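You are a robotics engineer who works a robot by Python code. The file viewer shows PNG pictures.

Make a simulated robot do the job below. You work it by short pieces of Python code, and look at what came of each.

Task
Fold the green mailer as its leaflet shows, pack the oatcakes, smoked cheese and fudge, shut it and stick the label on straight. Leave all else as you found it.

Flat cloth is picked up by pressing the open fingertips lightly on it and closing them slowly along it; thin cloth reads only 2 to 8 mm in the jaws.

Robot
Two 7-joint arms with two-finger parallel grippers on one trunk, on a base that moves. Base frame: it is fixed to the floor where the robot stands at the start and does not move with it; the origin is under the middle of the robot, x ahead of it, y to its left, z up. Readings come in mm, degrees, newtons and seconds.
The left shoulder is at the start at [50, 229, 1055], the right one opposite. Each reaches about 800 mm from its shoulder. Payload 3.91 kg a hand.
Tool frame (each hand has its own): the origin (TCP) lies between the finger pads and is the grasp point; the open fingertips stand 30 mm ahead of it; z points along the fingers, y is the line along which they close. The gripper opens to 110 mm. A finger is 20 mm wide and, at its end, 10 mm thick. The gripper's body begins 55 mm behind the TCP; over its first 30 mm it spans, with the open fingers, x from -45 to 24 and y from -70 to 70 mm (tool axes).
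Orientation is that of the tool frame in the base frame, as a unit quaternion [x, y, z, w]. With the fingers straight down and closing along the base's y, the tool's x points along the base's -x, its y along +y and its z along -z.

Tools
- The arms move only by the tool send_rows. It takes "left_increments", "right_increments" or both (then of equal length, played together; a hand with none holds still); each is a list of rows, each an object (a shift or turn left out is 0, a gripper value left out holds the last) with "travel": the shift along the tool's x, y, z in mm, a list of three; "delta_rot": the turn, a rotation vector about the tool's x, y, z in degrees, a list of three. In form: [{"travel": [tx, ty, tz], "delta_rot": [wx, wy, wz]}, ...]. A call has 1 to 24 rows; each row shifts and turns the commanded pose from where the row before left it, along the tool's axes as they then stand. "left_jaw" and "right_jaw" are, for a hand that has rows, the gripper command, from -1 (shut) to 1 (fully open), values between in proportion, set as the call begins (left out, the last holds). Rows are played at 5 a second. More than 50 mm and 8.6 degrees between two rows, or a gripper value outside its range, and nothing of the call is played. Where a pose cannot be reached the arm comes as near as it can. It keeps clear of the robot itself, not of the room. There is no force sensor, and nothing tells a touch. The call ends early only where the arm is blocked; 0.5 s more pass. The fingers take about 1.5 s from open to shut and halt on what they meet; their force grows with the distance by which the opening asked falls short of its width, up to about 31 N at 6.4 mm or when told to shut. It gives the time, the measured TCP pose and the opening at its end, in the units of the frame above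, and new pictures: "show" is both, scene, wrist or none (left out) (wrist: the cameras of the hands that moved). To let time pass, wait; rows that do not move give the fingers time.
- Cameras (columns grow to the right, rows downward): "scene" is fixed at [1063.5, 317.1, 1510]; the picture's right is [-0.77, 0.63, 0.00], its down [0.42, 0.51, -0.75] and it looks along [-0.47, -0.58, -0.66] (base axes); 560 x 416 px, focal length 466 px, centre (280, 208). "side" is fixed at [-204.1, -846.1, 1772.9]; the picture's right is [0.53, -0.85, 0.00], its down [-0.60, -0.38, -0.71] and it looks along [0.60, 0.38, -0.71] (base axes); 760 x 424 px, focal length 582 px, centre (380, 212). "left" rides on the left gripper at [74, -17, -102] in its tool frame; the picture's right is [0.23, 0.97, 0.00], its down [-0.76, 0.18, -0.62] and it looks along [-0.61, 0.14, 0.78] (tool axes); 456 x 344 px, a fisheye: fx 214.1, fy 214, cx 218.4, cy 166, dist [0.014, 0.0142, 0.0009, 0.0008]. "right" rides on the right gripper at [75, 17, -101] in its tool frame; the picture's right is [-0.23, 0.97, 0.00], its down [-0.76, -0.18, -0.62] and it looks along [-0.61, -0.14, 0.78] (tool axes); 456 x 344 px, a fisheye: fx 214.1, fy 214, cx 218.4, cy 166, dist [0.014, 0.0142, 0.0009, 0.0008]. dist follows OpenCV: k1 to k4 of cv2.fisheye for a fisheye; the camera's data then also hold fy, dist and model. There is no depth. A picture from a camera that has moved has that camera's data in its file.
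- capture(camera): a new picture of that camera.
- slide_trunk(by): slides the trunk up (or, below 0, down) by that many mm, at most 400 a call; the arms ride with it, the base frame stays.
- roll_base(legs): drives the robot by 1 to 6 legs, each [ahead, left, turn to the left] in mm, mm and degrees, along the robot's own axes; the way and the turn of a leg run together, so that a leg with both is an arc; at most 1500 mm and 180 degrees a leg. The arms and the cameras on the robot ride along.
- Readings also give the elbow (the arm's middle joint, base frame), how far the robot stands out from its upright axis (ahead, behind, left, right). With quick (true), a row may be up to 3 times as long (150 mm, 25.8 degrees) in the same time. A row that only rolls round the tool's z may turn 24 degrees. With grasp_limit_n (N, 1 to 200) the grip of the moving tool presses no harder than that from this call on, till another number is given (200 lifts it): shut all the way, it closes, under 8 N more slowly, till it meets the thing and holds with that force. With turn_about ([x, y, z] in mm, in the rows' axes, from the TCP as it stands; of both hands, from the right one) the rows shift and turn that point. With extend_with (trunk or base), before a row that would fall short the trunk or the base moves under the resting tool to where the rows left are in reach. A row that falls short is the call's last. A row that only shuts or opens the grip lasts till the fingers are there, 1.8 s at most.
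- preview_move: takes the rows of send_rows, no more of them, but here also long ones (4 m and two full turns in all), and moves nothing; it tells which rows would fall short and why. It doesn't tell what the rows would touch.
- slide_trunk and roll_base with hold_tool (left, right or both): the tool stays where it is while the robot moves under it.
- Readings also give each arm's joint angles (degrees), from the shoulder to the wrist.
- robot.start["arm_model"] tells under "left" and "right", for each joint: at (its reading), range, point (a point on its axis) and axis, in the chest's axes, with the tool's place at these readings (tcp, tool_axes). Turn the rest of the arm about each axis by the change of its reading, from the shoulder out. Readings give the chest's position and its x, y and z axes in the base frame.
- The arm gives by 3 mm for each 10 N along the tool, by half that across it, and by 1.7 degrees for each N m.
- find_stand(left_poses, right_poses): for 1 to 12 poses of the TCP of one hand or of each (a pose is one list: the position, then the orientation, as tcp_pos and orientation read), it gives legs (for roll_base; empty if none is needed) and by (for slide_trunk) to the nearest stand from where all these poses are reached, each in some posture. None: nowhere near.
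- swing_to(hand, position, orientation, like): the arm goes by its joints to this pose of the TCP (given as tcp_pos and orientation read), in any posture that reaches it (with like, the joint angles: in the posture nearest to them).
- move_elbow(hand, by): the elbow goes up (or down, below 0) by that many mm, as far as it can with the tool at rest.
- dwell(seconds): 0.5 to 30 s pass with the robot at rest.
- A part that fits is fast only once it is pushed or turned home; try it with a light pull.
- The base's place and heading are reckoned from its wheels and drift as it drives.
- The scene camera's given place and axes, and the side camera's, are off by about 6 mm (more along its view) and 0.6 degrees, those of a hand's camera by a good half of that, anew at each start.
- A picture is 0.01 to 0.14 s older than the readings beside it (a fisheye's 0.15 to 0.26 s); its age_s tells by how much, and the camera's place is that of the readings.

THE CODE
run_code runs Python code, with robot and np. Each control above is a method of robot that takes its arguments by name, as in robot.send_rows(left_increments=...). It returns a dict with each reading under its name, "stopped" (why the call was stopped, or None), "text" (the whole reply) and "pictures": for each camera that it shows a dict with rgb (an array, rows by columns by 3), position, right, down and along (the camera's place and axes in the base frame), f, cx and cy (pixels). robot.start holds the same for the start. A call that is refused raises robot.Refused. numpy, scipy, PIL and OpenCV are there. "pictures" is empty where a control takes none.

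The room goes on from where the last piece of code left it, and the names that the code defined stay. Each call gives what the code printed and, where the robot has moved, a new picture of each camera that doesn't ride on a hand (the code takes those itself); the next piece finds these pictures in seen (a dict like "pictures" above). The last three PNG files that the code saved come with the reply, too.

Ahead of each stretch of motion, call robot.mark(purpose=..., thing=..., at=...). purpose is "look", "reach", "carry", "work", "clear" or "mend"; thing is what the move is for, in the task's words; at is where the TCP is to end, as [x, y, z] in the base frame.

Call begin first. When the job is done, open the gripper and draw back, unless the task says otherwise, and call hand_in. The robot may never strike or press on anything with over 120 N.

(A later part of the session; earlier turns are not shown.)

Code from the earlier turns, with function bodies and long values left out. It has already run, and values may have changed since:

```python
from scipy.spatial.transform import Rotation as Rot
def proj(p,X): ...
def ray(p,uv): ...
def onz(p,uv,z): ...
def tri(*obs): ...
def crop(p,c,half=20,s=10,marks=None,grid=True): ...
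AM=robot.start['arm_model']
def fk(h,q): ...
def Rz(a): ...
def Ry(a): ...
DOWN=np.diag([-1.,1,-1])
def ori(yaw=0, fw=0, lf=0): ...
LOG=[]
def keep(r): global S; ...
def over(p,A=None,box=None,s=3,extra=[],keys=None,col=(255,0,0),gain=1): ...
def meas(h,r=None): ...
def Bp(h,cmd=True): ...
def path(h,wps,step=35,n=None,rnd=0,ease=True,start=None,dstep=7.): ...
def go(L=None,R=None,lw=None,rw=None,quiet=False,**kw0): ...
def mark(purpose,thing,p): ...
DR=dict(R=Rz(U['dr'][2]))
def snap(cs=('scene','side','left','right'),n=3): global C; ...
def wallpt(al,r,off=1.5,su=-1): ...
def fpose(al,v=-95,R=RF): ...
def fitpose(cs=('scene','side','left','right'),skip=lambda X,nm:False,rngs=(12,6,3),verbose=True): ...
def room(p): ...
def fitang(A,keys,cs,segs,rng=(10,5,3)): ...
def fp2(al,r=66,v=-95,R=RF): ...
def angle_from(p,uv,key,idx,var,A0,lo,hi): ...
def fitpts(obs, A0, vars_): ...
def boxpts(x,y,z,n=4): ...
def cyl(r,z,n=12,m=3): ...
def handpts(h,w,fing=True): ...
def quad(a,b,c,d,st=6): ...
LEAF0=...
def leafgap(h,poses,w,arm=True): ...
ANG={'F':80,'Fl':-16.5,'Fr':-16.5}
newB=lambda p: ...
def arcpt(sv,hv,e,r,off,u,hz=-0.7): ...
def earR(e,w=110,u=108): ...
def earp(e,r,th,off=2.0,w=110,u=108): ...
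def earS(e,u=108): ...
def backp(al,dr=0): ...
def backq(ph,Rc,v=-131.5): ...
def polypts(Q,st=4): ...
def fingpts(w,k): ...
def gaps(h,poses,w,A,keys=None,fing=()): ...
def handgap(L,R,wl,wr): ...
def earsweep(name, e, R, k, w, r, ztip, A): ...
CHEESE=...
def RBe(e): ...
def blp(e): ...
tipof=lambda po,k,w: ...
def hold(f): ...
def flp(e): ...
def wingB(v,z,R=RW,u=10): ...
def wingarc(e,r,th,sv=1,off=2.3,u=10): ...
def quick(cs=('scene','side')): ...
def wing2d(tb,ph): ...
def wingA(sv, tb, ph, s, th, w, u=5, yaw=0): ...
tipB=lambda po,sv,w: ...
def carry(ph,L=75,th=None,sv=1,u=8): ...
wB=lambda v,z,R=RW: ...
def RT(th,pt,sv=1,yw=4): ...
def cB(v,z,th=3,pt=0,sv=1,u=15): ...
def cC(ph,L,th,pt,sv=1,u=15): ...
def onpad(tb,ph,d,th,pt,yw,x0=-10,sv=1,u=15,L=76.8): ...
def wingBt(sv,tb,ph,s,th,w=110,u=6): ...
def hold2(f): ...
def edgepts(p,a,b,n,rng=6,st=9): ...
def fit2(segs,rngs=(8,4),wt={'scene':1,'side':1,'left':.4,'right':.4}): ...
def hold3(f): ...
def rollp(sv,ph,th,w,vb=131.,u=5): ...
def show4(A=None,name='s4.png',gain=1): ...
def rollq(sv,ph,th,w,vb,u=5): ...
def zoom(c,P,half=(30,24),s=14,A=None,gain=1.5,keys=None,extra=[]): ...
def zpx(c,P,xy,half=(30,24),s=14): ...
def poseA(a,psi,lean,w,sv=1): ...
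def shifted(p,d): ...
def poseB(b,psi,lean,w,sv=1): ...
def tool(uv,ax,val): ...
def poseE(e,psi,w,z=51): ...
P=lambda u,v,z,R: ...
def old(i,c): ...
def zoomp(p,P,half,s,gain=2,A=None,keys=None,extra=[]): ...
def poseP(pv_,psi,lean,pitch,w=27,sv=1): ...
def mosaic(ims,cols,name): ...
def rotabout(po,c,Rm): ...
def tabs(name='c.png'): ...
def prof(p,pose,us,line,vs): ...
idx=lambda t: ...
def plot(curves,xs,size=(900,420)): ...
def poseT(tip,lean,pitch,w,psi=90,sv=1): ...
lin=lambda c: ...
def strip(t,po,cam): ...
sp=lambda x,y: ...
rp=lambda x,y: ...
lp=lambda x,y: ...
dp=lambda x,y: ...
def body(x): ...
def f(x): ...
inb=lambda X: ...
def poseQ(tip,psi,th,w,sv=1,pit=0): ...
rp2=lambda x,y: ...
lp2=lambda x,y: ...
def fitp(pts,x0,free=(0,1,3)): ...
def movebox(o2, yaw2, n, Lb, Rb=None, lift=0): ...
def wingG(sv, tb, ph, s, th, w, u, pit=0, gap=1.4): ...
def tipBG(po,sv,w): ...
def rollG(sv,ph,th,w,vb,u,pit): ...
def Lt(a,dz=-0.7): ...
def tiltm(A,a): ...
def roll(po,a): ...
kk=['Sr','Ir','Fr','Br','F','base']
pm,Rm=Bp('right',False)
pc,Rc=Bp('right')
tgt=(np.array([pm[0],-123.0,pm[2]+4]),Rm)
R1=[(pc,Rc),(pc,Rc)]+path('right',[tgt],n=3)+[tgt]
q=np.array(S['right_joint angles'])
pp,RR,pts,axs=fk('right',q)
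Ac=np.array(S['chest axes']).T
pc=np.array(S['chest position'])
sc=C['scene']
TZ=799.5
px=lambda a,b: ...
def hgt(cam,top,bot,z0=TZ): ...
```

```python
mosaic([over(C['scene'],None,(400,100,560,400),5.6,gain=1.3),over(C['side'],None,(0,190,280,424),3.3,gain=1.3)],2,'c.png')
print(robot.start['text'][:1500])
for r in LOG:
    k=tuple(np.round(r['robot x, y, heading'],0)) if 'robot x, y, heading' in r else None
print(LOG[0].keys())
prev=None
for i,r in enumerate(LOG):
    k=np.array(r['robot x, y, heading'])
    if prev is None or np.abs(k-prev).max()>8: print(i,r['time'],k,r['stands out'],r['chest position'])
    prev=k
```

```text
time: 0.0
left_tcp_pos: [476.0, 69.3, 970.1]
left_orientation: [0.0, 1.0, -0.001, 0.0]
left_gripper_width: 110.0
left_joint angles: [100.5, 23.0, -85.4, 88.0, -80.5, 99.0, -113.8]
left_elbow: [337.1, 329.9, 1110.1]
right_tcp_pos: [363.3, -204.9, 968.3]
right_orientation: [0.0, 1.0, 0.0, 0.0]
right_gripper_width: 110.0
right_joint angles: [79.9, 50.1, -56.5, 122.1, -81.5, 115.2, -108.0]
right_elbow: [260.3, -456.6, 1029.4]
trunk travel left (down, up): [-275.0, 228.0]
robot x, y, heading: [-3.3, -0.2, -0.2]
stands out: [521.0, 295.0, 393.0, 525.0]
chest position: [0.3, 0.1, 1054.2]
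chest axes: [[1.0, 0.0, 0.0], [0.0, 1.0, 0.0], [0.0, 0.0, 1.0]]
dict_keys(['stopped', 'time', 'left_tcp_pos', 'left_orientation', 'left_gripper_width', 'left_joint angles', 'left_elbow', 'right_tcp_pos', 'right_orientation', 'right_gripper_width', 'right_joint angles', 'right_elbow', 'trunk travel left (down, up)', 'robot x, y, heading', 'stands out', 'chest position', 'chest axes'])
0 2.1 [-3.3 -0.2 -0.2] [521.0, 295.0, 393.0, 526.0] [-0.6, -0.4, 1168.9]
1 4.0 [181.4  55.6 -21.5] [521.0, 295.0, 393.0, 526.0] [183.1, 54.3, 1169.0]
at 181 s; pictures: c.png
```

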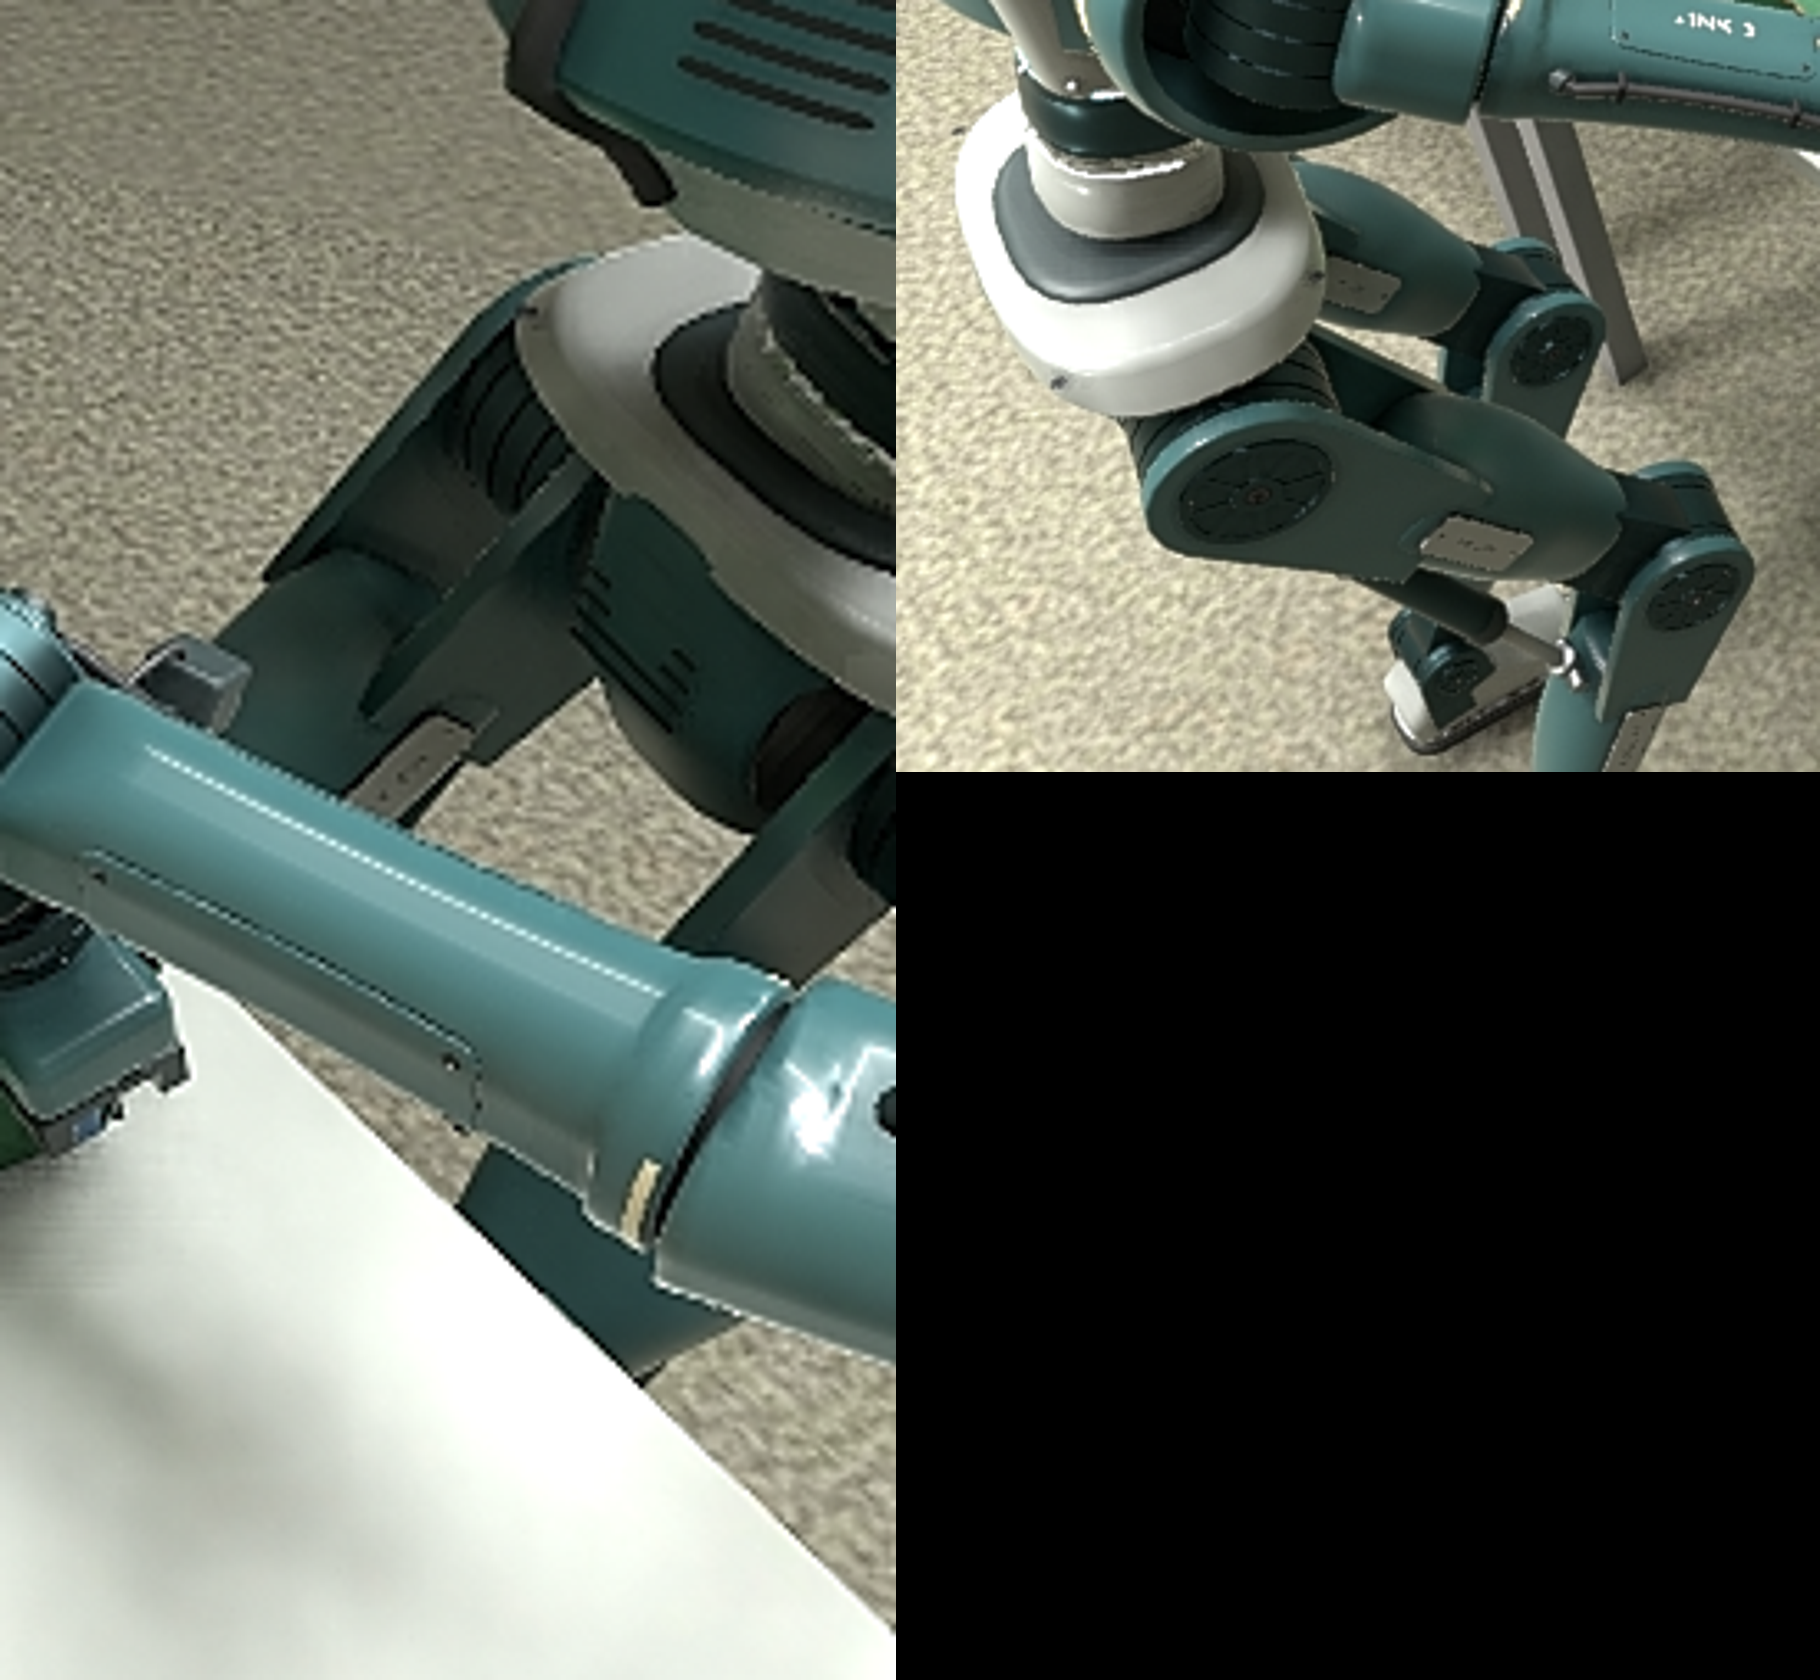

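```python
sd=C['side']; Ac=np.array(S['chest axes']).T; pc=np.array(S['chest position']); pc0=np.r_[pc[:2],0]
rb=lambda X:(np.asarray(X)-pc0)@Ac
for nm,a,b in[('screw',(495,155.7),(127.6,273.3)),('plate corner',(447.9,203.6),(180,337.9))]:
    X,e=tri((sc,a),(sd,b)); print(nm,rb(X),e)
def onY(cam,uv,y):
    o=rb(cam['position']); d=ray(cam,uv)@Ac; return o+d*(y-o[1])/d[1]
spx=lambda a,b:((a-896)/3.3,b/3.3+190)
for y in(-170,-190,-210):
    print(y,'hip',onY(sd,spx(1258,495),y),'knee',onY(sd,spx(1692,595),y))
Xs,_=tri((sc,(495,155.7)),(sd,(127.6,273.3))); zs=Xs[2]
for a in[(1060,383),(1317,275),(1130,415),(1230,395),(1300,335),(1322,250),(1300,190),(1000,330),(960,200)]: print(a,rb(onz(sd,spx(*a),zs)))
cpx=lambda a,b:(a/5.6+400,b/5.6+100)
for a in[(532,312),(515,345),(560,420),(620,490),(720,590),(850,690),(600,258),(680,236)]: print(a,rb(onz(sc,cpx(*a),zs)))
print('chest front', [rb(tri((sc,cpx(655,200)),(sd,(376/2.4,305/2.4)))[0]),tri((sc,cpx(655,200)),(sd,(376/2.4,305/2.4)))[1]])
```

```text
screw [   6.3 -117.3  875.7] [array([-0.2,  0. ]), array([-0.2, -0. ])]
plate corner [  41.5 -177.7  689.6] [array([-0.3,  0. ]), array([-0.3, -0. ])]
-170 hip [ -76.4 -170.   780.9] knee [ 144.2 -170.   435. ]
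-190 hip [ -74.9 -190.   805.2] knee [ 140.3 -190.   467.8]
-210 hip [ -73.4 -210.   829.5] knee [ 136.4 -210.   500.6]
(1060, 383) [-137.5 -109.5  875.7]
(1317, 275) [   6.5 -117.7  875.7]
(1130, 415) [-111.6 -154.8  875.7]
(1230, 395) [ -62.3 -173.9  875.7]
(1300, 335) [ -16.5 -155.5  875.7]
(1322, 250) [  15.4 -100.6  875.7]
(1300, 190) [ 20.8 -45.5 875.7]
(1000, 330) [-155.7  -50.4  875.7]
(960, 200) [-151.1   68.6  875.7]
(532, 312) [   5.8 -117.3  875.7]
(515, 345) [  26.  -100.1  875.7]
(560, 420) [ 39.4 -53.5 875.7]
(620, 490) [ 44.6 -10.7 875.7]
(720, 590) [ 46.8  47.5 875.7]
(850, 690) [ 39.1 103.9 875.7]
(600, 258) [ -44.5 -141.4  875.7]
(680, 236) [ -86.5 -145.   875.7]
chest front [array([ 167.1,   51.4, 1061.7]), [array([-9.1,  2.3]), array([-7.1, -2.2])]]
at 181 s; pictures: none, as the robot has not moved
```

```python
from scipy.optimize import least_squares
from scipy.spatial import cKDTree
OAT=np.array([onz(sc,px(*a),815.5) for a in[(557,927),(702,888),(803,1076),(654,1122)]]); oc=OAT.mean(0); print(OAT,oc)
LT=cKDTree(LEAF0@DR['R'].T+DR['t'])
def chestof(x,y,hd,z): return Rz(hd),np.array([x,y,z])
def ikE(h,p,R,q0,ch,ez=None):
    Ac,pc=ch; m=AM[h]; lo,hi=m['rg'][:,0]+1,m['rg'][:,1]-1
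    def f(q):
        pp,RR,pts,_=fk(h,q); e=np.r_[(Ac@pp+pc-p),np.degrees(Rot.from_matrix(R@(Ac@RR).T).as_rotvec())*3]
        return np.r_[e,0.05*((Ac@pts[3]+pc)[2]-ez)] if ez is not None else np.r_[e,0.002*(q-q0)]
    s=least_squares(f,np.clip(q0,lo+1e-3,hi-1e-3),bounds=(lo,hi)); pp,RR,pts,_=fk(h,s.x)
    return s.x,np.linalg.norm(s.fun[:6]),pts@Ac.T+pc
def armgap(pts,T=None):
    T=T or LT
    return round(min(T.query(np.linspace(pts[1],pts[3],10))[0].min()-58,T.query(pts[3])[0]-68,(T.query(np.linspace(pts[3],pts[5],16))[0]-np.linspace(50,42,16)).min(),T.query(pts[5])[0]-62))
nT=np.array([np.cos(np.radians(-10.2)),np.sin(np.radians(-10.2))]); tT=np.array([-nT[1],nT[0]]); eT=np.array([452,0.])+DR['t'][:2]
BODY=np.array([[47,0],[47,50],[40,100],[20,180],[-75,195],[47,-50],[40,-100],[20,-180],[-75,-195.]])
def stand(al,hd,gap=50):
    ext=((BODY@Rz(hd)[:2,:2].T)@nT).max(); return eT+al*tT-(ext+gap)*nT
q0=np.array([100,30,-90,60,-90,70,-110.])
for hd in(-10,5,20):
  for al in(-300,-380,-460):
    b=stand(al,hd); ch=chestof(*b,hd,1281)
    for lean in(0,8):
      R=Rz(-8.1)@Ry(-lean)@DOWN; p=np.array([oc[0],oc[1]+10,803.5])-R@[0,0,30]
      out=[]
      for ez in(1130,1170,1210):
        q,e,pts=ikE('right',p,R,q0,ch,ez); out.append((round(e),round(pts[3][2]),armgap(pts)))
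      print(hd,al,np.round(b),lean,'D',round(np.linalg.norm(pts[5]-pts[1])),out,np.round(q),round(LT.query(handpts('right',85)@R.T+p)[0].min()))
```

```text
[[ 831.7 -795.9  815.5]
 [ 774.6 -786.   815.5]
 [ 796.6 -638.9  815.5]
 [ 851.8 -647.1  815.5]] [ 813.7 -717.   815.5]
-10 -300 [ 305. -282.] 0 D 591 [(2, 1157, -22), (2, 1164, -18), (2, 1171, -14)] [  68.   28. -104.   38.  -84.   60. -171.] 71
-10 -300 [ 305. -282.] 8 D 568 [(0, 1130, -36), (0, 1170, -26), (0, 1210, -12)] [  78.   31. -127.   51.  -71.   42. -164.] 45
-10 -380 [ 291. -361.] 0 D 585 [(0, 1130, -33), (0, 1170, -12), (0, 1210, 8)] [  79.   15. -140.   41.  -51.   49. -166.] 71
-10 -380 [ 291. -361.] 8 D 559 [(0, 1130, -41), (0, 1170, -25), (0, 1210, -8)] [  78.   25. -127.   55.  -79.   43. -150.] 45
-10 -460 [ 277. -440.] 0 D 588 [(0, 1130, -29), (0, 1170, -9), (0, 1210, 10)] [  80.    5. -146.   39.  -46.   49. -160.] 71
-10 -460 [ 277. -440.] 8 D 562 [(0, 1130, -38), (0, 1170, -21), (0, 1210, -4)] [  79.   15. -129.   54.  -78.   43. -141.] 45
5 -300 [ 286. -279.] 0 D 564 [(0, 1130, -34), (0, 1170, -14), (0, 1210, 7)] [  73.   49. -119.   53.  -71.   50. -167.] 71
5 -300 [ 286. -279.] 8 D 539 [(0, 1130, -38), (0, 1170, -26), (0, 1210, -10)] [  70.   56. -112.   64.  -87.   43. -157.] 45
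5 -380 [ 272. -357.] 0 D 552 [(0, 1130, -30), (0, 1170, -9), (0, 1210, 12)] [  75.   44. -119.   58.  -77.   51. -154.] 71
5 -380 [ 272. -357.] 8 D 527 [(0, 1130, -41), (0, 1170, -23), (0, 1210, -4)] [  73.   49. -115.   69.  -93.   44. -142.] 45
5 -460 [ 258. -436.] 0 D 552 [(0, 1130, -27), (0, 1170, -3), (0, 1210, 17)] [  77.   34. -122.   58.  -77.   51. -144.] 71
5 -460 [ 258. -436.] 8 D 527 [(0, 1130, -35), (0, 1170, -15), (0, 1210, 2)] [  76.   40. -119.   69.  -95.   45. -131.] 45
20 -300 [ 245. -271.] 0 D 565 [(0, 1142, -29), (0, 1170, -14), (0, 1205, 4)] [  58.   67. -100.   53.  -74.   52. -171.] 71
20 -300 [ 245. -271.] 8 D 541 [(0, 1130, -35), (0, 1170, -26), (0, 1210, -12)] [  50.   73.  -90.   63.  -85.   43. -162.] 45
20 -380 [ 231. -350.] 0 D 548 [(0, 1130, -32), (0, 1170, -11), (0, 1210, 11)] [  66.   63. -107.   60.  -79.   51. -157.] 71
20 -380 [ 231. -350.] 8 D 523 [(0, 1130, -41), (0, 1170, -25), (0, 1210, -6)] [  60.   68.  -99.   70.  -94.   44. -146.] 45
20 -460 [ 217. -429.] 0 D 543 [(0, 1130, -28), (0, 1170, -4), (0, 1210, 16)] [  71.   55. -113.   62.  -81.   51. -145.] 71
20 -460 [ 217. -429.] 8 D 518 [(0, 1130, -35), (0, 1170, -18), (0, 1210, 0)] [  68.   60. -108.   72.  -97.   45. -133.] 45
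at 181 s; pictures: none, as the robot has not moved
```

```python
def chest(r): return np.array(r['chest axes']).T,np.array(r['chest position'])
def follow(h,q,poses,ch,wt=np.ones(7),k0=0,qref=None):
    # least-motion tracking of world poses
    Ac,pc=ch; m=AM[h]; lo,hi=m['rg'][:,0],m['rg'][:,1]; q=np.array(q,float); out=[]
    for p,R in poses:
        for it in range(6):
            pp,RR,pts,axs=fk(h,q); e=np.r_[(Ac.T@(p-pc)-pp)/200,Rot.from_matrix(Ac.T@R@RR.T).as_rotvec()]
            J=np.vstack([np.cross(axs,pp-pts).T/200,axs.T]); Jw=J*wt; Jp=(Jw.T@np.linalg.inv(Jw@Jw.T+1e-5*np.eye(6)))*wt[:,None]
            dq=np.degrees(Jp@e)
            if k0 and it==0: dq+=(np.eye(7)-np.linalg.pinv(J)@J)@(k0*(qref-q))
            q=np.clip(q+dq,lo,hi)
        out.append((q.copy(),fk(h,q)[2]@Ac.T+pc,np.linalg.norm(e[:3])*200))
    return out
def lerp(a,b,n): 
    w=Rot.from_matrix(a[1].T@b[1]).as_rotvec(); return [(a[0]+(b[0]-a[0])*t,a[1]@Rot.from_rotvec(w*t).as_matrix()) for t in np.linspace(0,1,n+1)[1:]]
for h in('right','left'):
  for i in range(2,len(LOG)):
    a,b=LOG[i-1],LOG[i]; A_,B_=meas(h,a),meas(h,b)
    if np.linalg.norm(A_[0]-B_[0])<60: continue
    o=follow(h,a[h+'_joint angles'],lerp(A_,B_,15),chest(b))[-1]
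    print(h,i,round(np.linalg.norm(A_[0]-B_[0])),'elbow z before',a[h+'_elbow'][2],'after',b[h+'_elbow'][2],'least-motion',round(o[1][3][2]),np.round(b[h+'_joint angles']),np.round(o[0]-b[h+'_joint angles']))
print()
R=Rz(-8.1)@DOWN
for hd in(5,20):
  for al in(-380,-460,-540):
   for cz in(1281,1240):
    b=stand(al,hd); ch=chestof(*b,hd,cz); p=np.array([oc[0],oc[1],803.5])-R@[0,0,30]; out=[]
    for ez in(1230,1260,1300):
        q,e,pts=ikE('right',p,R,np.array([110,30,-140,60,-60,50,-130.]),ch,ez); out.append((round(e),round(pts[3][2]),armgap(pts)))
    print(hd,al,cz,np.round(b),'D',round(np.linalg.norm(pts[5]-pts[1])),out,np.round(q))
```

```text
right 2 284 elbow z before 1145.6 after 1008.6 least-motion 968 [  53.   36. -100.  135. -161.   96.   12.] [-14.   1.  14.   0.  -3.   3. -12.]
right 4 128 elbow z before 1008.6 after 1070.5 least-motion 1069 [  67.   37.  -86.  128. -138.   93.   -2.] [-0.  0.  0.  0.  0.  0. -0.]
right 7 65 elbow z before 1071.0 after 1077.3 least-motion 1079 [  69.   37.  -85.  116. -134.   82.  -16.] [ 0.  0. -0. -0.  0. -0. -0.]
right 8 66 elbow z before 1077.3 after 1075.8 least-motion 1075 [  68.   40.  -87.  130. -137.   88.   -7.] [-1.  0.  1.  0. -0.  1. -1.]
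right 10 110 elbow z before 1056.9 after 1077.0 least-motion 1077 [  69.   35.  -85.  109. -134.   79.  -19.] [ 1.  0. -1. -0.  0. -1.  0.]
right 11 90 elbow z before 1077.0 after 1077.7 least-motion 1074 [  68.   40.  -87.  130. -138.   89.   -7.] [-1. -0.  1. -0. -0.  0. -0.]
right 12 147 elbow z before 1077.7 after 1100.6 least-motion 1114 [  76.   31.  -89.   80.  -99.   80. -133.] [ 3. -0. -5. -0.  3. -3.  0.]
right 16 135 elbow z before 1068.3 after 1077.6 least-motion 1076 [  71.   21.  -79.   68.  -84.   69. -146.] [-0. -0.  1.  0. -1.  0.  0.]
right 17 81 elbow z before 1077.6 after 1085.3 least-motion 1088 [  72.   30.  -76.   70.  -80.   74. -152.] [ 0. -0. -0. -0.  0. -0. -0.]
right 18 90 elbow z before 1085.3 after 1069.4 least-motion 1072 [  70.   20.  -79.   66.  -85.   68. -146.] [ 0.  0. -0. -0.  0. -0.  0.]
right 19 83 elbow z before 1069.4 after 1088.1 least-motion 1087 [  72.   29.  -75.   70.  -81.   74. -151.] [ 0.  0. -0.  0.  0. -0. -0.]
right 20 75 elbow z before 1088.1 after 1113.4 least-motion 1111 [  79.   13.  -90.   51. -100.   76. -148.] [-0.  0.  0.  0. -0.  0.  0.]
right 21 75 elbow z before 1113.4 after 1134.4 least-motion 1130 [  83.   27.  -92.   82. -103.   77. -130.] [-1.  0.  2.  0. -1.  1.  0.]
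right 25 64 elbow z before 1125.3 after 1135.0 least-motion 1138 [  84.   32.  -92.   92. -105.   78. -121.] [ 0.  0.  0.  0.  0. -0. -0.]
right 69 92 elbow z before 1121.2 after 1084.1 least-motion 1087 [  74.   28.  -98.  103. -117.   78.  -97.] [ 0. -0. -0. -0.  0. -0.  0.]
right 70 87 elbow z before 1084.1 after 1127.0 least-motion 1125 [  81.   28.  -92.  110. -110.   91.  -79.] [-0. -0.  0. -0.  0.  0. -0.]
right 73 87 elbow z before 1133.5 after 1126.7 least-motion 1130 [  82.   25.  -92.  105. -118.   81. -103.] [ 1. -0. -1. -0.  0. -1.  0.]
right 74 88 elbow z before 1126.7 after 1121.8 least-motion 1123 [  80.   28.  -90.  111. -100.   89. -102.] [-0. -0.  0. -0.  0.  0.  0.]
right 76 253 elbow z before 1124.2 after 960.1 least-motion 1097 [  14.   46.   -6.   91.  -88.   98. -172.] [ 36.  25. -64.  -0.  32. -30.   0.]
right 77 247 elbow z before 960.1 after 1005.0 least-motion 961 [  52.   30.  -51.   97.  -85.   99. -131.] [-10. -10.  16.   0. -11.  13.  -0.]
left 2 229 elbow z before 1227.1 after 1109.8 least-motion 1113 [  79.   22.  -98.   89. -100.   78. -112.] [ 0. -0. -1. -0.  1. -0. -0.]
left 23 64 elbow z before 1107.4 after 1090.1 least-motion 1090 [  76.   16.  -99.   95. -105.   78.  -95.] [ 0. -0. -0. -0.  0. -0. -0.]
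left 29 255 elbow z before 1100.7 after 1128.4 least-motion 1127 [  77.   59.  -99.  105. -118.   48. -117.] [-0. -0.  0.  0.  0.  0. -0.]
left 30 138 elbow z before 1128.4 after 1105.6 least-motion 1108 [  76.   38.  -98.  111. -132.   71.  -93.] [ 1. -0. -1.  0.  0. -1.  1.]
left 31 101 elbow z before 1105.6 after 1119.5 least-motion 1120 [  75.   58. -100.  121. -133.   62. -100.] [ 0.  0. -0.  0. -0. -0.  0.]
left 33 151 elbow z before 1119.5 after 1128.0 least-motion 1121 [  77.   61. -105.  136. -114.   77.  -97.] [-2.  0.  2.  0. -0.  1. -0.]
left 34 128 elbow z before 1128.0 after 1107.8 least-motion 1107 [  77.   36. -101.  115. -108.   78.  -94.] [0. 0. 0. 0. 0. 0. 0.]
left 35 102 elbow z before 1107.8 after 1123.4 least-motion 1123 [  77.   53. -101.  117. -107.   75. -110.] [ 1.  0. -1.  0.  0. -0.  0.]
left 36 63 elbow z before 1123.4 after 1123.2 least-motion 1122 [  78.   54. -101.  104. -100.   70. -125.] [-1.  0.  1.  1. -1.  1.  0.]
left 42 86 elbow z before 1136.9 after 973.2 least-motion 1089 [  14.   50.  -14.   87.  -84.   84. -172.] [ 35.  20. -59.  -0.  31. -24.   0.]
left 43 75 elbow z before 973.2 after 982.6 least-motion 976 [  34.   43.  -41.  105. -124.   99. -135.] [-1. -1.  1. -0. -1.  1. -1.]
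left 44 100 elbow z before 982.6 after 1018.7 least-motion 985 [  50.   41.  -50.  109. -111.  101. -123.] [-7. -6. 11.  0. -7.  8. -4.]
left 45 100 elbow z before 1018.7 after 1009.2 least-motion 1011 [  42.   48.  -55.  106. -119.   92. -133.] [-0.  0.  0. -0.  0.  0. -0.]
left 47 65 elbow z before 1017.0 after 1063.5 least-motion 1054 [  33.   67.  -44.  105.  -72.   61. -156.] [-2. -1.  3. -0. -1.  2.  0.]
left 48 157 elbow z before 1063.5 after 1038.2 least-motion 1039 [  50.   48.  -50.  111.  -85.   69. -127.] [ 0.  0. -0.  0.  0. -0. -0.]
left 56 90 elbow z before 1041.3 after 998.3 least-motion 1001 [  48.   35.  -68.  131. -131.   94.  -48.] [ 1.  0. -1.  0.  0. -0.  1.]
left 71 118 elbow z before 1084.9 after 1066.4 least-motion 1068 [  66.   41.  -85.  104.  -93.   91. -112.] [-0. -0. -0. -0. -0. -0. -0.]

5 -380 1281 [ 272. -357.] D 555 [(0, 1230, 22), (0, 1242, 28), (0, 1243, 28)] [  85.   37. -146.   57.  -52.   41. -162.]
5 -380 1240 [ 272. -357.] D 537 [(0, 1230, 23), (0, 1233, 24), (0, 1233, 24)] [  92.   41. -146.   65.  -57.   44. -158.]
5 -460 1281 [ 258. -436.] D 553 [(0, 1230, 27), (0, 1242, 32), (0, 1242, 32)] [  85.   28. -146.   58.  -53.   41. -152.]
5 -460 1240 [ 258. -436.] D 535 [(0, 1230, 28), (0, 1234, 30), (0, 1234, 30)] [  92.   31. -146.   65.  -57.   43. -148.]
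5 -540 1281 [ 243. -515.] D 563 [(0, 1230, 30), (0, 1235, 32), (0, 1235, 32)] [  84.   18. -146.   53.  -51.   43. -146.]
5 -540 1240 [ 243. -515.] D 546 [(0, 1229, 31), (0, 1229, 31), (0, 1229, 31)] [  91.   20. -146.   61.  -54.   44. -142.]
20 -380 1281 [ 231. -350.] D 551 [(0, 1230, 21), (0, 1247, 29), (0, 1247, 29)] [  85.   56. -146.   59.  -51.   39. -166.]
20 -380 1240 [ 231. -350.] D 533 [(0, 1230, 22), (0, 1233, 23), (0, 1233, 23)] [  93.   61. -146.   66.  -60.   44. -161.]
20 -460 1281 [ 217. -429.] D 545 [(0, 1230, 27), (0, 1249, 34), (0, 1249, 34)] [  86.   48. -146.   62.  -55.   39. -154.]
20 -460 1240 [ 217. -429.] D 526 [(0, 1230, 28), (0, 1236, 30), (0, 1236, 30)] [  94.   52. -146.   69.  -61.   43. -149.]
20 -540 1281 [ 203. -508.] D 550 [(0, 1230, 32), (0, 1245, 37), (0, 1245, 37)] [  86.   38. -146.   59.  -54.   40. -146.]
20 -540 1240 [ 203. -508.] D 532 [(0, 1230, 33), (0, 1235, 34), (0, 1235, 34)] [  93.   42. -146.   67.  -59.   43. -142.]
at 181 s; pictures: none, as the robot has not moved
```

```python
import linecache
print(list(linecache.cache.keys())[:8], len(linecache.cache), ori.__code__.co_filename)
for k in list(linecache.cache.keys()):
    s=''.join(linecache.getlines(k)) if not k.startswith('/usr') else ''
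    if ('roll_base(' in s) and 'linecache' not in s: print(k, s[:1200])
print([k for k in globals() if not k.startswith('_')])
a=old(0,'side'); b=old(1,'side')
mosaic([crop(b,(290,90),(55,35),8),crop(old(21,'side'),(290,90),(55,35),8),over(old(1,'left'),None,None,2),over(old(29,'left'),None,None,2)],2,'c.png')
```

```text
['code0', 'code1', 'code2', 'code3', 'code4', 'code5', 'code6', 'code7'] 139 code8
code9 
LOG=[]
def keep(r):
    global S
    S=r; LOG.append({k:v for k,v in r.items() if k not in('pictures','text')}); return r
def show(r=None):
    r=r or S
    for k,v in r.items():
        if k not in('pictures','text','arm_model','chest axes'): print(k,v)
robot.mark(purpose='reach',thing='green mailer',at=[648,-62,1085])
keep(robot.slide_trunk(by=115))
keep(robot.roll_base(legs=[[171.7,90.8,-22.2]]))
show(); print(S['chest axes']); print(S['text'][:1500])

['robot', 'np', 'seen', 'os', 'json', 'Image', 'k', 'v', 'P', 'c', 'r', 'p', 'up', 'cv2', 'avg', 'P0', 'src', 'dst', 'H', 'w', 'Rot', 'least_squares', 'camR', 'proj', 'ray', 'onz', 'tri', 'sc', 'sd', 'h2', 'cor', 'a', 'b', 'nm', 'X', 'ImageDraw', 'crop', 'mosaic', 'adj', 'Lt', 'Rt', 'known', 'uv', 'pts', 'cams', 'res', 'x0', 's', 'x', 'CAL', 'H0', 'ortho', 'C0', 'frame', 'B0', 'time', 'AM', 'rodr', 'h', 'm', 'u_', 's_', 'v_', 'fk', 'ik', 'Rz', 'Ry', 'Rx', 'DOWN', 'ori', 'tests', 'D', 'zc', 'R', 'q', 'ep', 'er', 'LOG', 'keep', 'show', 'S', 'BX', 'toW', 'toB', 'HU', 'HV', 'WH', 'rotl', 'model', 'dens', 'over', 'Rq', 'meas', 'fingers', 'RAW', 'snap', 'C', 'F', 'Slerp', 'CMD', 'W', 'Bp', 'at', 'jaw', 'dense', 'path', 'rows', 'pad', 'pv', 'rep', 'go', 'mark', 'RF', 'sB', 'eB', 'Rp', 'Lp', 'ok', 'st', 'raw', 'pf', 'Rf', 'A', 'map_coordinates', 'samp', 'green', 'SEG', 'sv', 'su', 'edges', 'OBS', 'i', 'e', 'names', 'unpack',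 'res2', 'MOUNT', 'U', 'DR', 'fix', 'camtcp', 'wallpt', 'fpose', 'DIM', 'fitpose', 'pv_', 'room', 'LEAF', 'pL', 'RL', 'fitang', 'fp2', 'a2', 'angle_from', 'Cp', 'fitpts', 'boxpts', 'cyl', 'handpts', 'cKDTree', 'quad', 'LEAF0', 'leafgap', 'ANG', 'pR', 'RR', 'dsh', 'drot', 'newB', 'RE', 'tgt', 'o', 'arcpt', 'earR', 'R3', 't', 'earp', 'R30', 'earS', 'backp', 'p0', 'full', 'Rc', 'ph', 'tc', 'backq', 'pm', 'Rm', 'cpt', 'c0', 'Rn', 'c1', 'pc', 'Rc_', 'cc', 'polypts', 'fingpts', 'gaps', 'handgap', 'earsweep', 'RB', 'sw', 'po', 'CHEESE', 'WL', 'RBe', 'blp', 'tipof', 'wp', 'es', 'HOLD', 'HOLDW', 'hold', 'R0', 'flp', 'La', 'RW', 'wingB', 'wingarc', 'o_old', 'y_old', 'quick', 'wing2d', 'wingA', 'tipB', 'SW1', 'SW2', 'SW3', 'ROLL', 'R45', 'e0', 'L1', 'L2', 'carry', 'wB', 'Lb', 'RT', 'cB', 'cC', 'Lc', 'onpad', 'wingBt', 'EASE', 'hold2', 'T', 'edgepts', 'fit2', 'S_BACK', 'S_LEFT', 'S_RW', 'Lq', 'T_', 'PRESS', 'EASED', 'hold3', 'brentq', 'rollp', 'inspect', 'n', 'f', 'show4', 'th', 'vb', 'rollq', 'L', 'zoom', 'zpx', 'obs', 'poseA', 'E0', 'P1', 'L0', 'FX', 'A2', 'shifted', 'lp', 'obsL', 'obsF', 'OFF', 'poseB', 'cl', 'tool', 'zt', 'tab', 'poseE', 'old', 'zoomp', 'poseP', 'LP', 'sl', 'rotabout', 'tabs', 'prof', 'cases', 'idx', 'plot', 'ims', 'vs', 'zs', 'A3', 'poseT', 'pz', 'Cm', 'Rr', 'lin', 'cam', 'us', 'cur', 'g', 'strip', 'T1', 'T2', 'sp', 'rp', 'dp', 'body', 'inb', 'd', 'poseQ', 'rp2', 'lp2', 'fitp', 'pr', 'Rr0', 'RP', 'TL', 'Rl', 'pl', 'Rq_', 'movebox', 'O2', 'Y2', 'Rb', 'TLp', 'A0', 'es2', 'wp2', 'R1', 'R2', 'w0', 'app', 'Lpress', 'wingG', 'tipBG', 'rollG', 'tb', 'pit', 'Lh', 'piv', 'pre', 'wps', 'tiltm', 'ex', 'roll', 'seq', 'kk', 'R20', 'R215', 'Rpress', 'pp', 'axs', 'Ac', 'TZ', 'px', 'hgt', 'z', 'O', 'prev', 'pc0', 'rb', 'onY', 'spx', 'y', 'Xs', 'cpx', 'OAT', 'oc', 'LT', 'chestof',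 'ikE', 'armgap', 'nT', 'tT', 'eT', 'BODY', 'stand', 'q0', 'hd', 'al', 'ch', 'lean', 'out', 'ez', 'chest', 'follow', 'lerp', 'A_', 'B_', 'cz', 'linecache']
at 181 s; pictures: c.png
```

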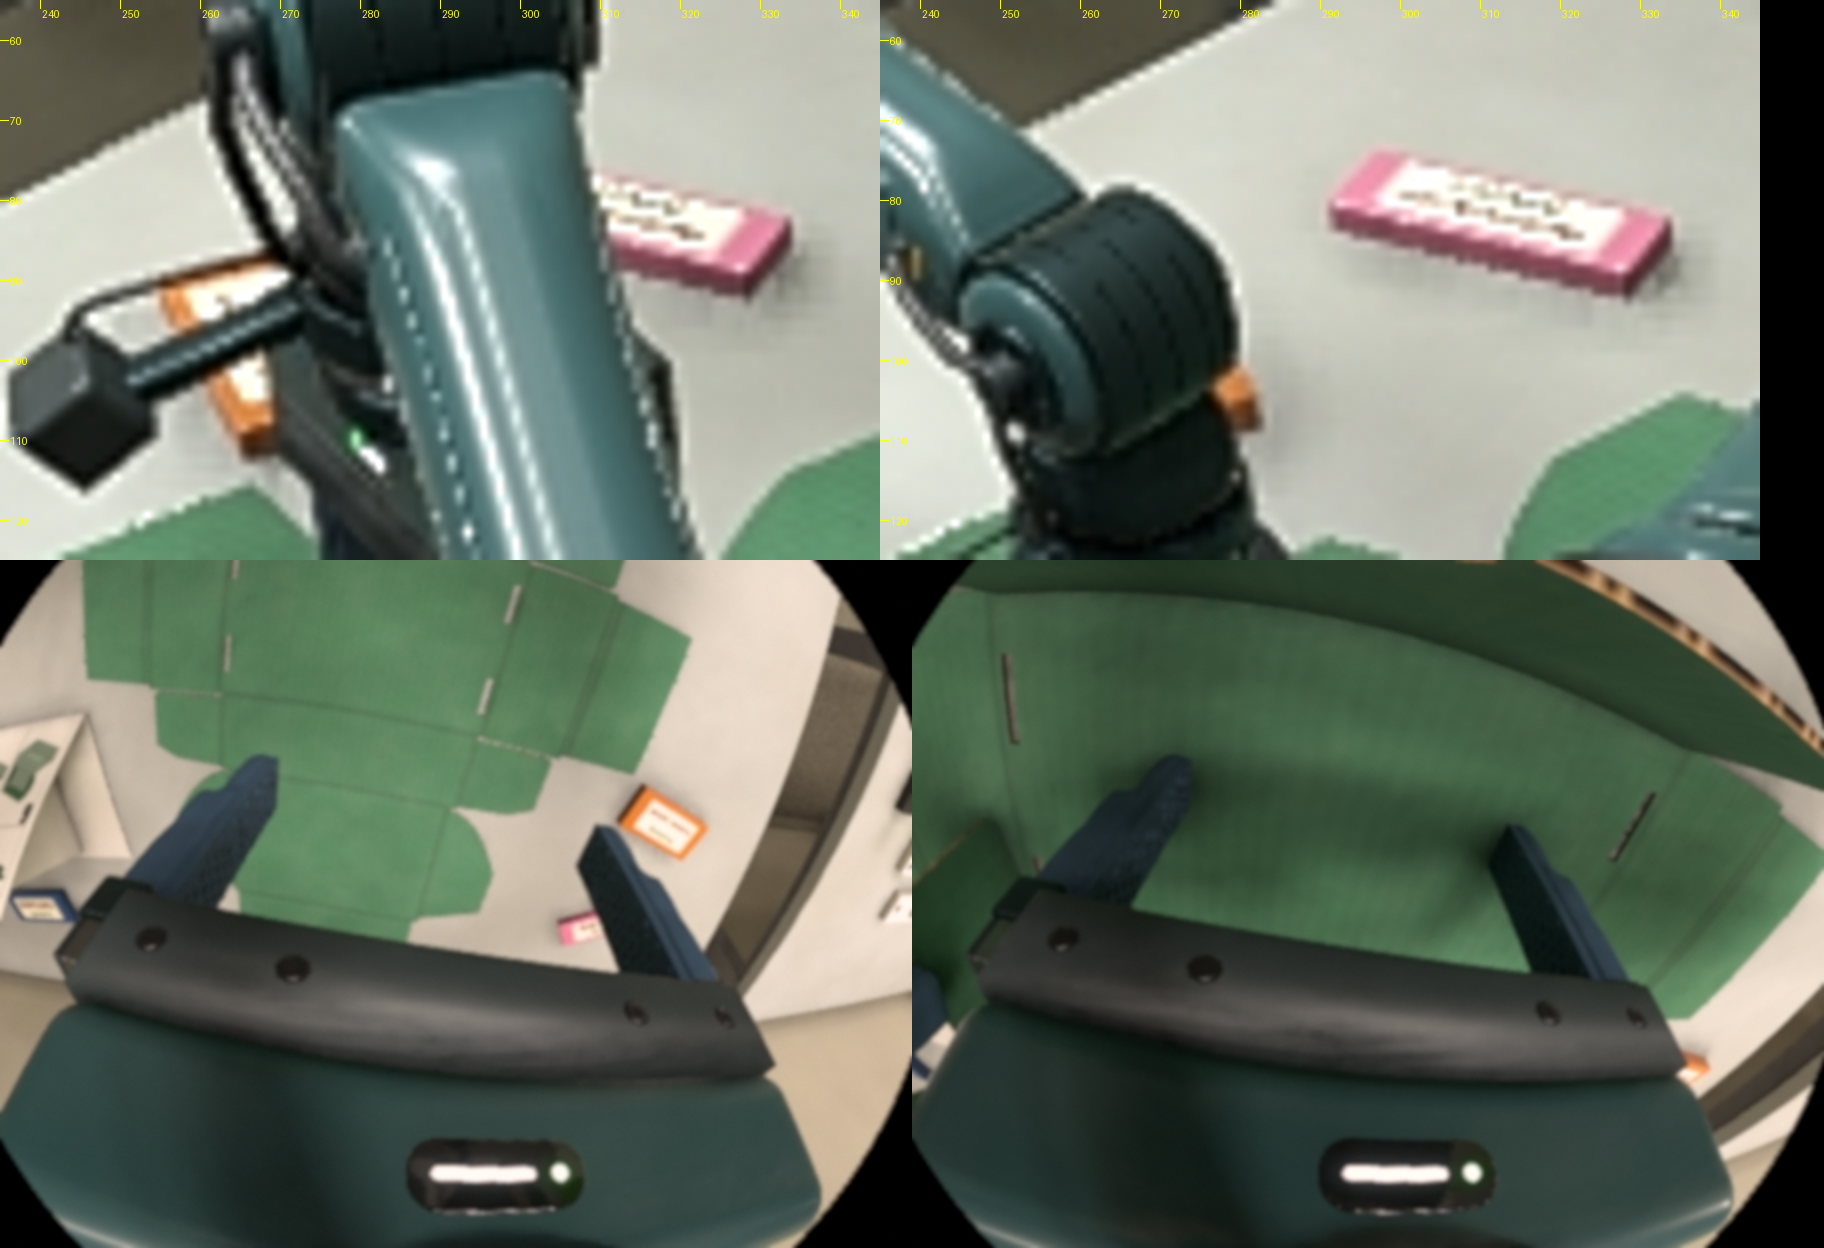

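```python
s21=old(21,'side'); fp=lambda a,b:((a-880)/8+235,b/8+55)
print(hgt(s21,fp(1622,272),fp(1628,297)),hgt(s21,fp(1328,205),fp(1332,228)))
def rect(O): 
    d=(O[1]-O[0]+O[2]-O[3])/2; e=(O[3]-O[0]+O[2]-O[1])/2
    if np.linalg.norm(d)<np.linalg.norm(e): d,e=e,d
    return O.mean(0),round(np.linalg.norm(d),1),round(np.linalg.norm(e),1),round(np.degrees(np.arctan2(d[1],d[0]))%180,1)
FUD=np.array([onz(s21,fp(*a),812) for a in[(1378,150),(1670,218),(1622,272),(1328,205)]]); print(FUD,rect(FUD),rect(OAT))
print(CHEESE if np.size(CHEESE)<20 else 'pts')
ims=[crop(old(i,'side'),(270,98),(25,22),12) for i in(2,5,9,30,33,82)]
mosaic(ims,3,'c.png')
print()
for hd in(5,20,30):
  for al in(-400,-470,-540):
   for fw,lf in((0,0),(-4,0),(-4,-10)):
    R=Rz(-8.1)@ori(-90,fw,lf)
    b=stand(al,hd); ch=chestof(*b,hd,1281); p=np.array([oc[0],oc[1],803.5])-R@[0,0,30]; out=[]
    for ez in(1190,1220,1300):
        q,e,pts=ikE('right',p,R,np.array([90,40,-130,60,-60,50,-60.]),ch,ez); out.append((round(e),round(pts[3][2]),armgap(pts)))
    print(hd,al,fw,lf,np.round(b),'D',round(np.linalg.norm(pts[5]-pts[1])),out,np.round(q))
```

```text
(array([955.1,  56.4, 799.5]), np.float64(810.5), np.float64(0.5247024613263177)) (array([931.6, 176.6, 799.5]), np.float64(809.5), np.float64(0.1446225236147517))
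[[968.2 182.2 812. ]
 [990.6  62.3 812. ]
 [952.2  56.1 812. ]
 [928.4 174.3 812. ]] (array([959.9, 118.7, 812. ]), np.float64(121.3), np.float64(39.7), np.float64(101.0)) (array([ 813.7, -717. ,  815.5]), np.float64(149.5), np.float64(56.9), np.float64(81.9))
[array([777.8, 139.3, 802. ]), array([815.1, 116.8, 802. ]), array([878.8, 212.6, 802. ]), array([843.5, 239.2, 802. ])]

5 -400 0 0 [ 268. -377.] D 553 [(0, 1190, 3), (0, 1220, 19), (0, 1243, 29)] [  85.   35. -146.   58.  -53.   41.  -69.]
5 -400 -4 0 [ 268. -377.] D 567 [(0, 1190, 10), (0, 1220, 26), (0, 1234, 33)] [  83.   32. -146.   52.  -46.   47.  -75.]
5 -400 -4 -10 [ 268. -377.] D 566 [(0, 1190, 10), (0, 1220, 26), (0, 1232, 31)] [  83.   28. -146.   52.  -59.   50.  -62.]
5 -470 0 0 [ 256. -446.] D 554 [(0, 1190, 8), (0, 1220, 23), (0, 1242, 32)] [  85.   27. -146.   58.  -53.   41.  -61.]
5 -470 -4 0 [ 256. -446.] D 568 [(0, 1190, 14), (0, 1220, 30), (0, 1232, 35)] [  84.   25. -146.   51.  -47.   47.  -67.]
5 -470 -4 -10 [ 256. -446.] D 572 [(0, 1190, 14), (0, 1220, 29), (0, 1226, 31)] [  83.   20. -146.   49.  -57.   52.  -56.]
5 -540 0 0 [ 243. -515.] D 563 [(0, 1190, 13), (0, 1220, 26), (0, 1235, 32)] [  84.   18. -146.   53.  -51.   43.  -56.]
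5 -540 -4 0 [ 243. -515.] D 577 [(0, 1190, 17), (0, 1220, 32), (0, 1223, 33)] [  82.   16. -146.   46.  -45.   49.  -62.]
5 -540 -4 -10 [ 243. -515.] D 585 [(0, 1190, 15), (0, 1212, 25), (0, 1212, 25)] [  80.   10. -146.   41.  -53.   56.  -54.]
20 -400 0 0 [ 227. -370.] D 548 [(0, 1190, 2), (0, 1220, 18), (0, 1248, 31)] [  85.   54. -146.   60.  -52.   39.  -73.]
20 -400 -4 0 [ 227. -370.] D 562 [(0, 1190, 9), (0, 1220, 25), (0, 1240, 36)] [  83.   51. -146.   54.  -45.   45.  -78.]
20 -400 -4 -10 [ 227. -370.] D 559 [(0, 1190, 9), (0, 1220, 25), (0, 1239, 35)] [  83.   48. -146.   55.  -59.   48.  -63.]
20 -470 0 0 [ 215. -439.] D 545 [(0, 1190, 7), (0, 1220, 23), (0, 1249, 35)] [  86.   47. -146.   62.  -55.   39.  -63.]
20 -470 -4 0 [ 215. -439.] D 558 [(0, 1190, 13), (0, 1220, 30), (0, 1241, 40)] [  84.   44. -146.   56.  -47.   45.  -69.]
20 -470 -4 -10 [ 215. -439.] D 560 [(0, 1190, 14), (0, 1220, 30), (0, 1237, 37)] [  84.   40. -146.   55.  -59.   50.  -57.]
20 -540 0 0 [ 203. -508.] D 550 [(0, 1190, 13), (0, 1220, 27), (0, 1245, 37)] [  86.   38. -146.   59.  -54.   40.  -56.]
20 -540 -4 0 [ 203. -508.] D 563 [(0, 1190, 18), (0, 1220, 34), (0, 1237, 41)] [  84.   36. -146.   53.  -46.   46.  -63.]
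20 -540 -4 -10 [ 203. -508.] D 570 [(0, 1190, 18), (0, 1220, 32), (0, 1229, 35)] [  83.   31. -146.   50.  -55.   52.  -53.]
30 -400 0 0 [ 204. -366.] D 549 [(0, 1190, 0), (0, 1220, 16), (0, 1250, 31)] [  84.   67. -146.   60.  -49.   39.  -78.]
30 -400 -4 0 [ 204. -366.] D 563 [(0, 1190, 8), (0, 1220, 24), (0, 1242, 36)] [  81.   64. -146.   54.  -42.   44.  -83.]
30 -400 -4 -10 [ 204. -366.] D 558 [(0, 1190, 8), (0, 1220, 24), (0, 1242, 36)] [  82.   60. -146.   56.  -58.   46.  -67.]
30 -470 0 0 [ 192. -435.] D 542 [(0, 1190, 5), (0, 1220, 21), (0, 1252, 35)] [  86.   60. -146.   63.  -54.   38.  -66.]
30 -470 -4 0 [ 192. -435.] D 555 [(0, 1190, 12), (0, 1220, 28), (0, 1245, 41)] [  84.   58. -146.   57.  -46.   44.  -72.]
30 -470 -4 -10 [ 192. -435.] D 555 [(0, 1190, 12), (0, 1220, 29), (0, 1242, 39)] [  84.   53. -146.   57.  -59.   48.  -58.]
30 -540 0 0 [ 179. -503.] D 543 [(0, 1190, 12), (0, 1220, 26), (0, 1250, 38)] [  86.   52. -146.   62.  -55.   39.  -58.]
30 -540 -4 0 [ 179. -503.] D 557 [(0, 1190, 17), (0, 1220, 33), (0, 1243, 43)] [  84.   50. -146.   56.  -46.   44.  -65.]
30 -540 -4 -10 [ 179. -503.] D 561 [(0, 1190, 17), (0, 1220, 33), (0, 1237, 40)] [  83.   45. -146.   54.  -56.   50.  -53.]
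at 181 s; pictures: c.png
```

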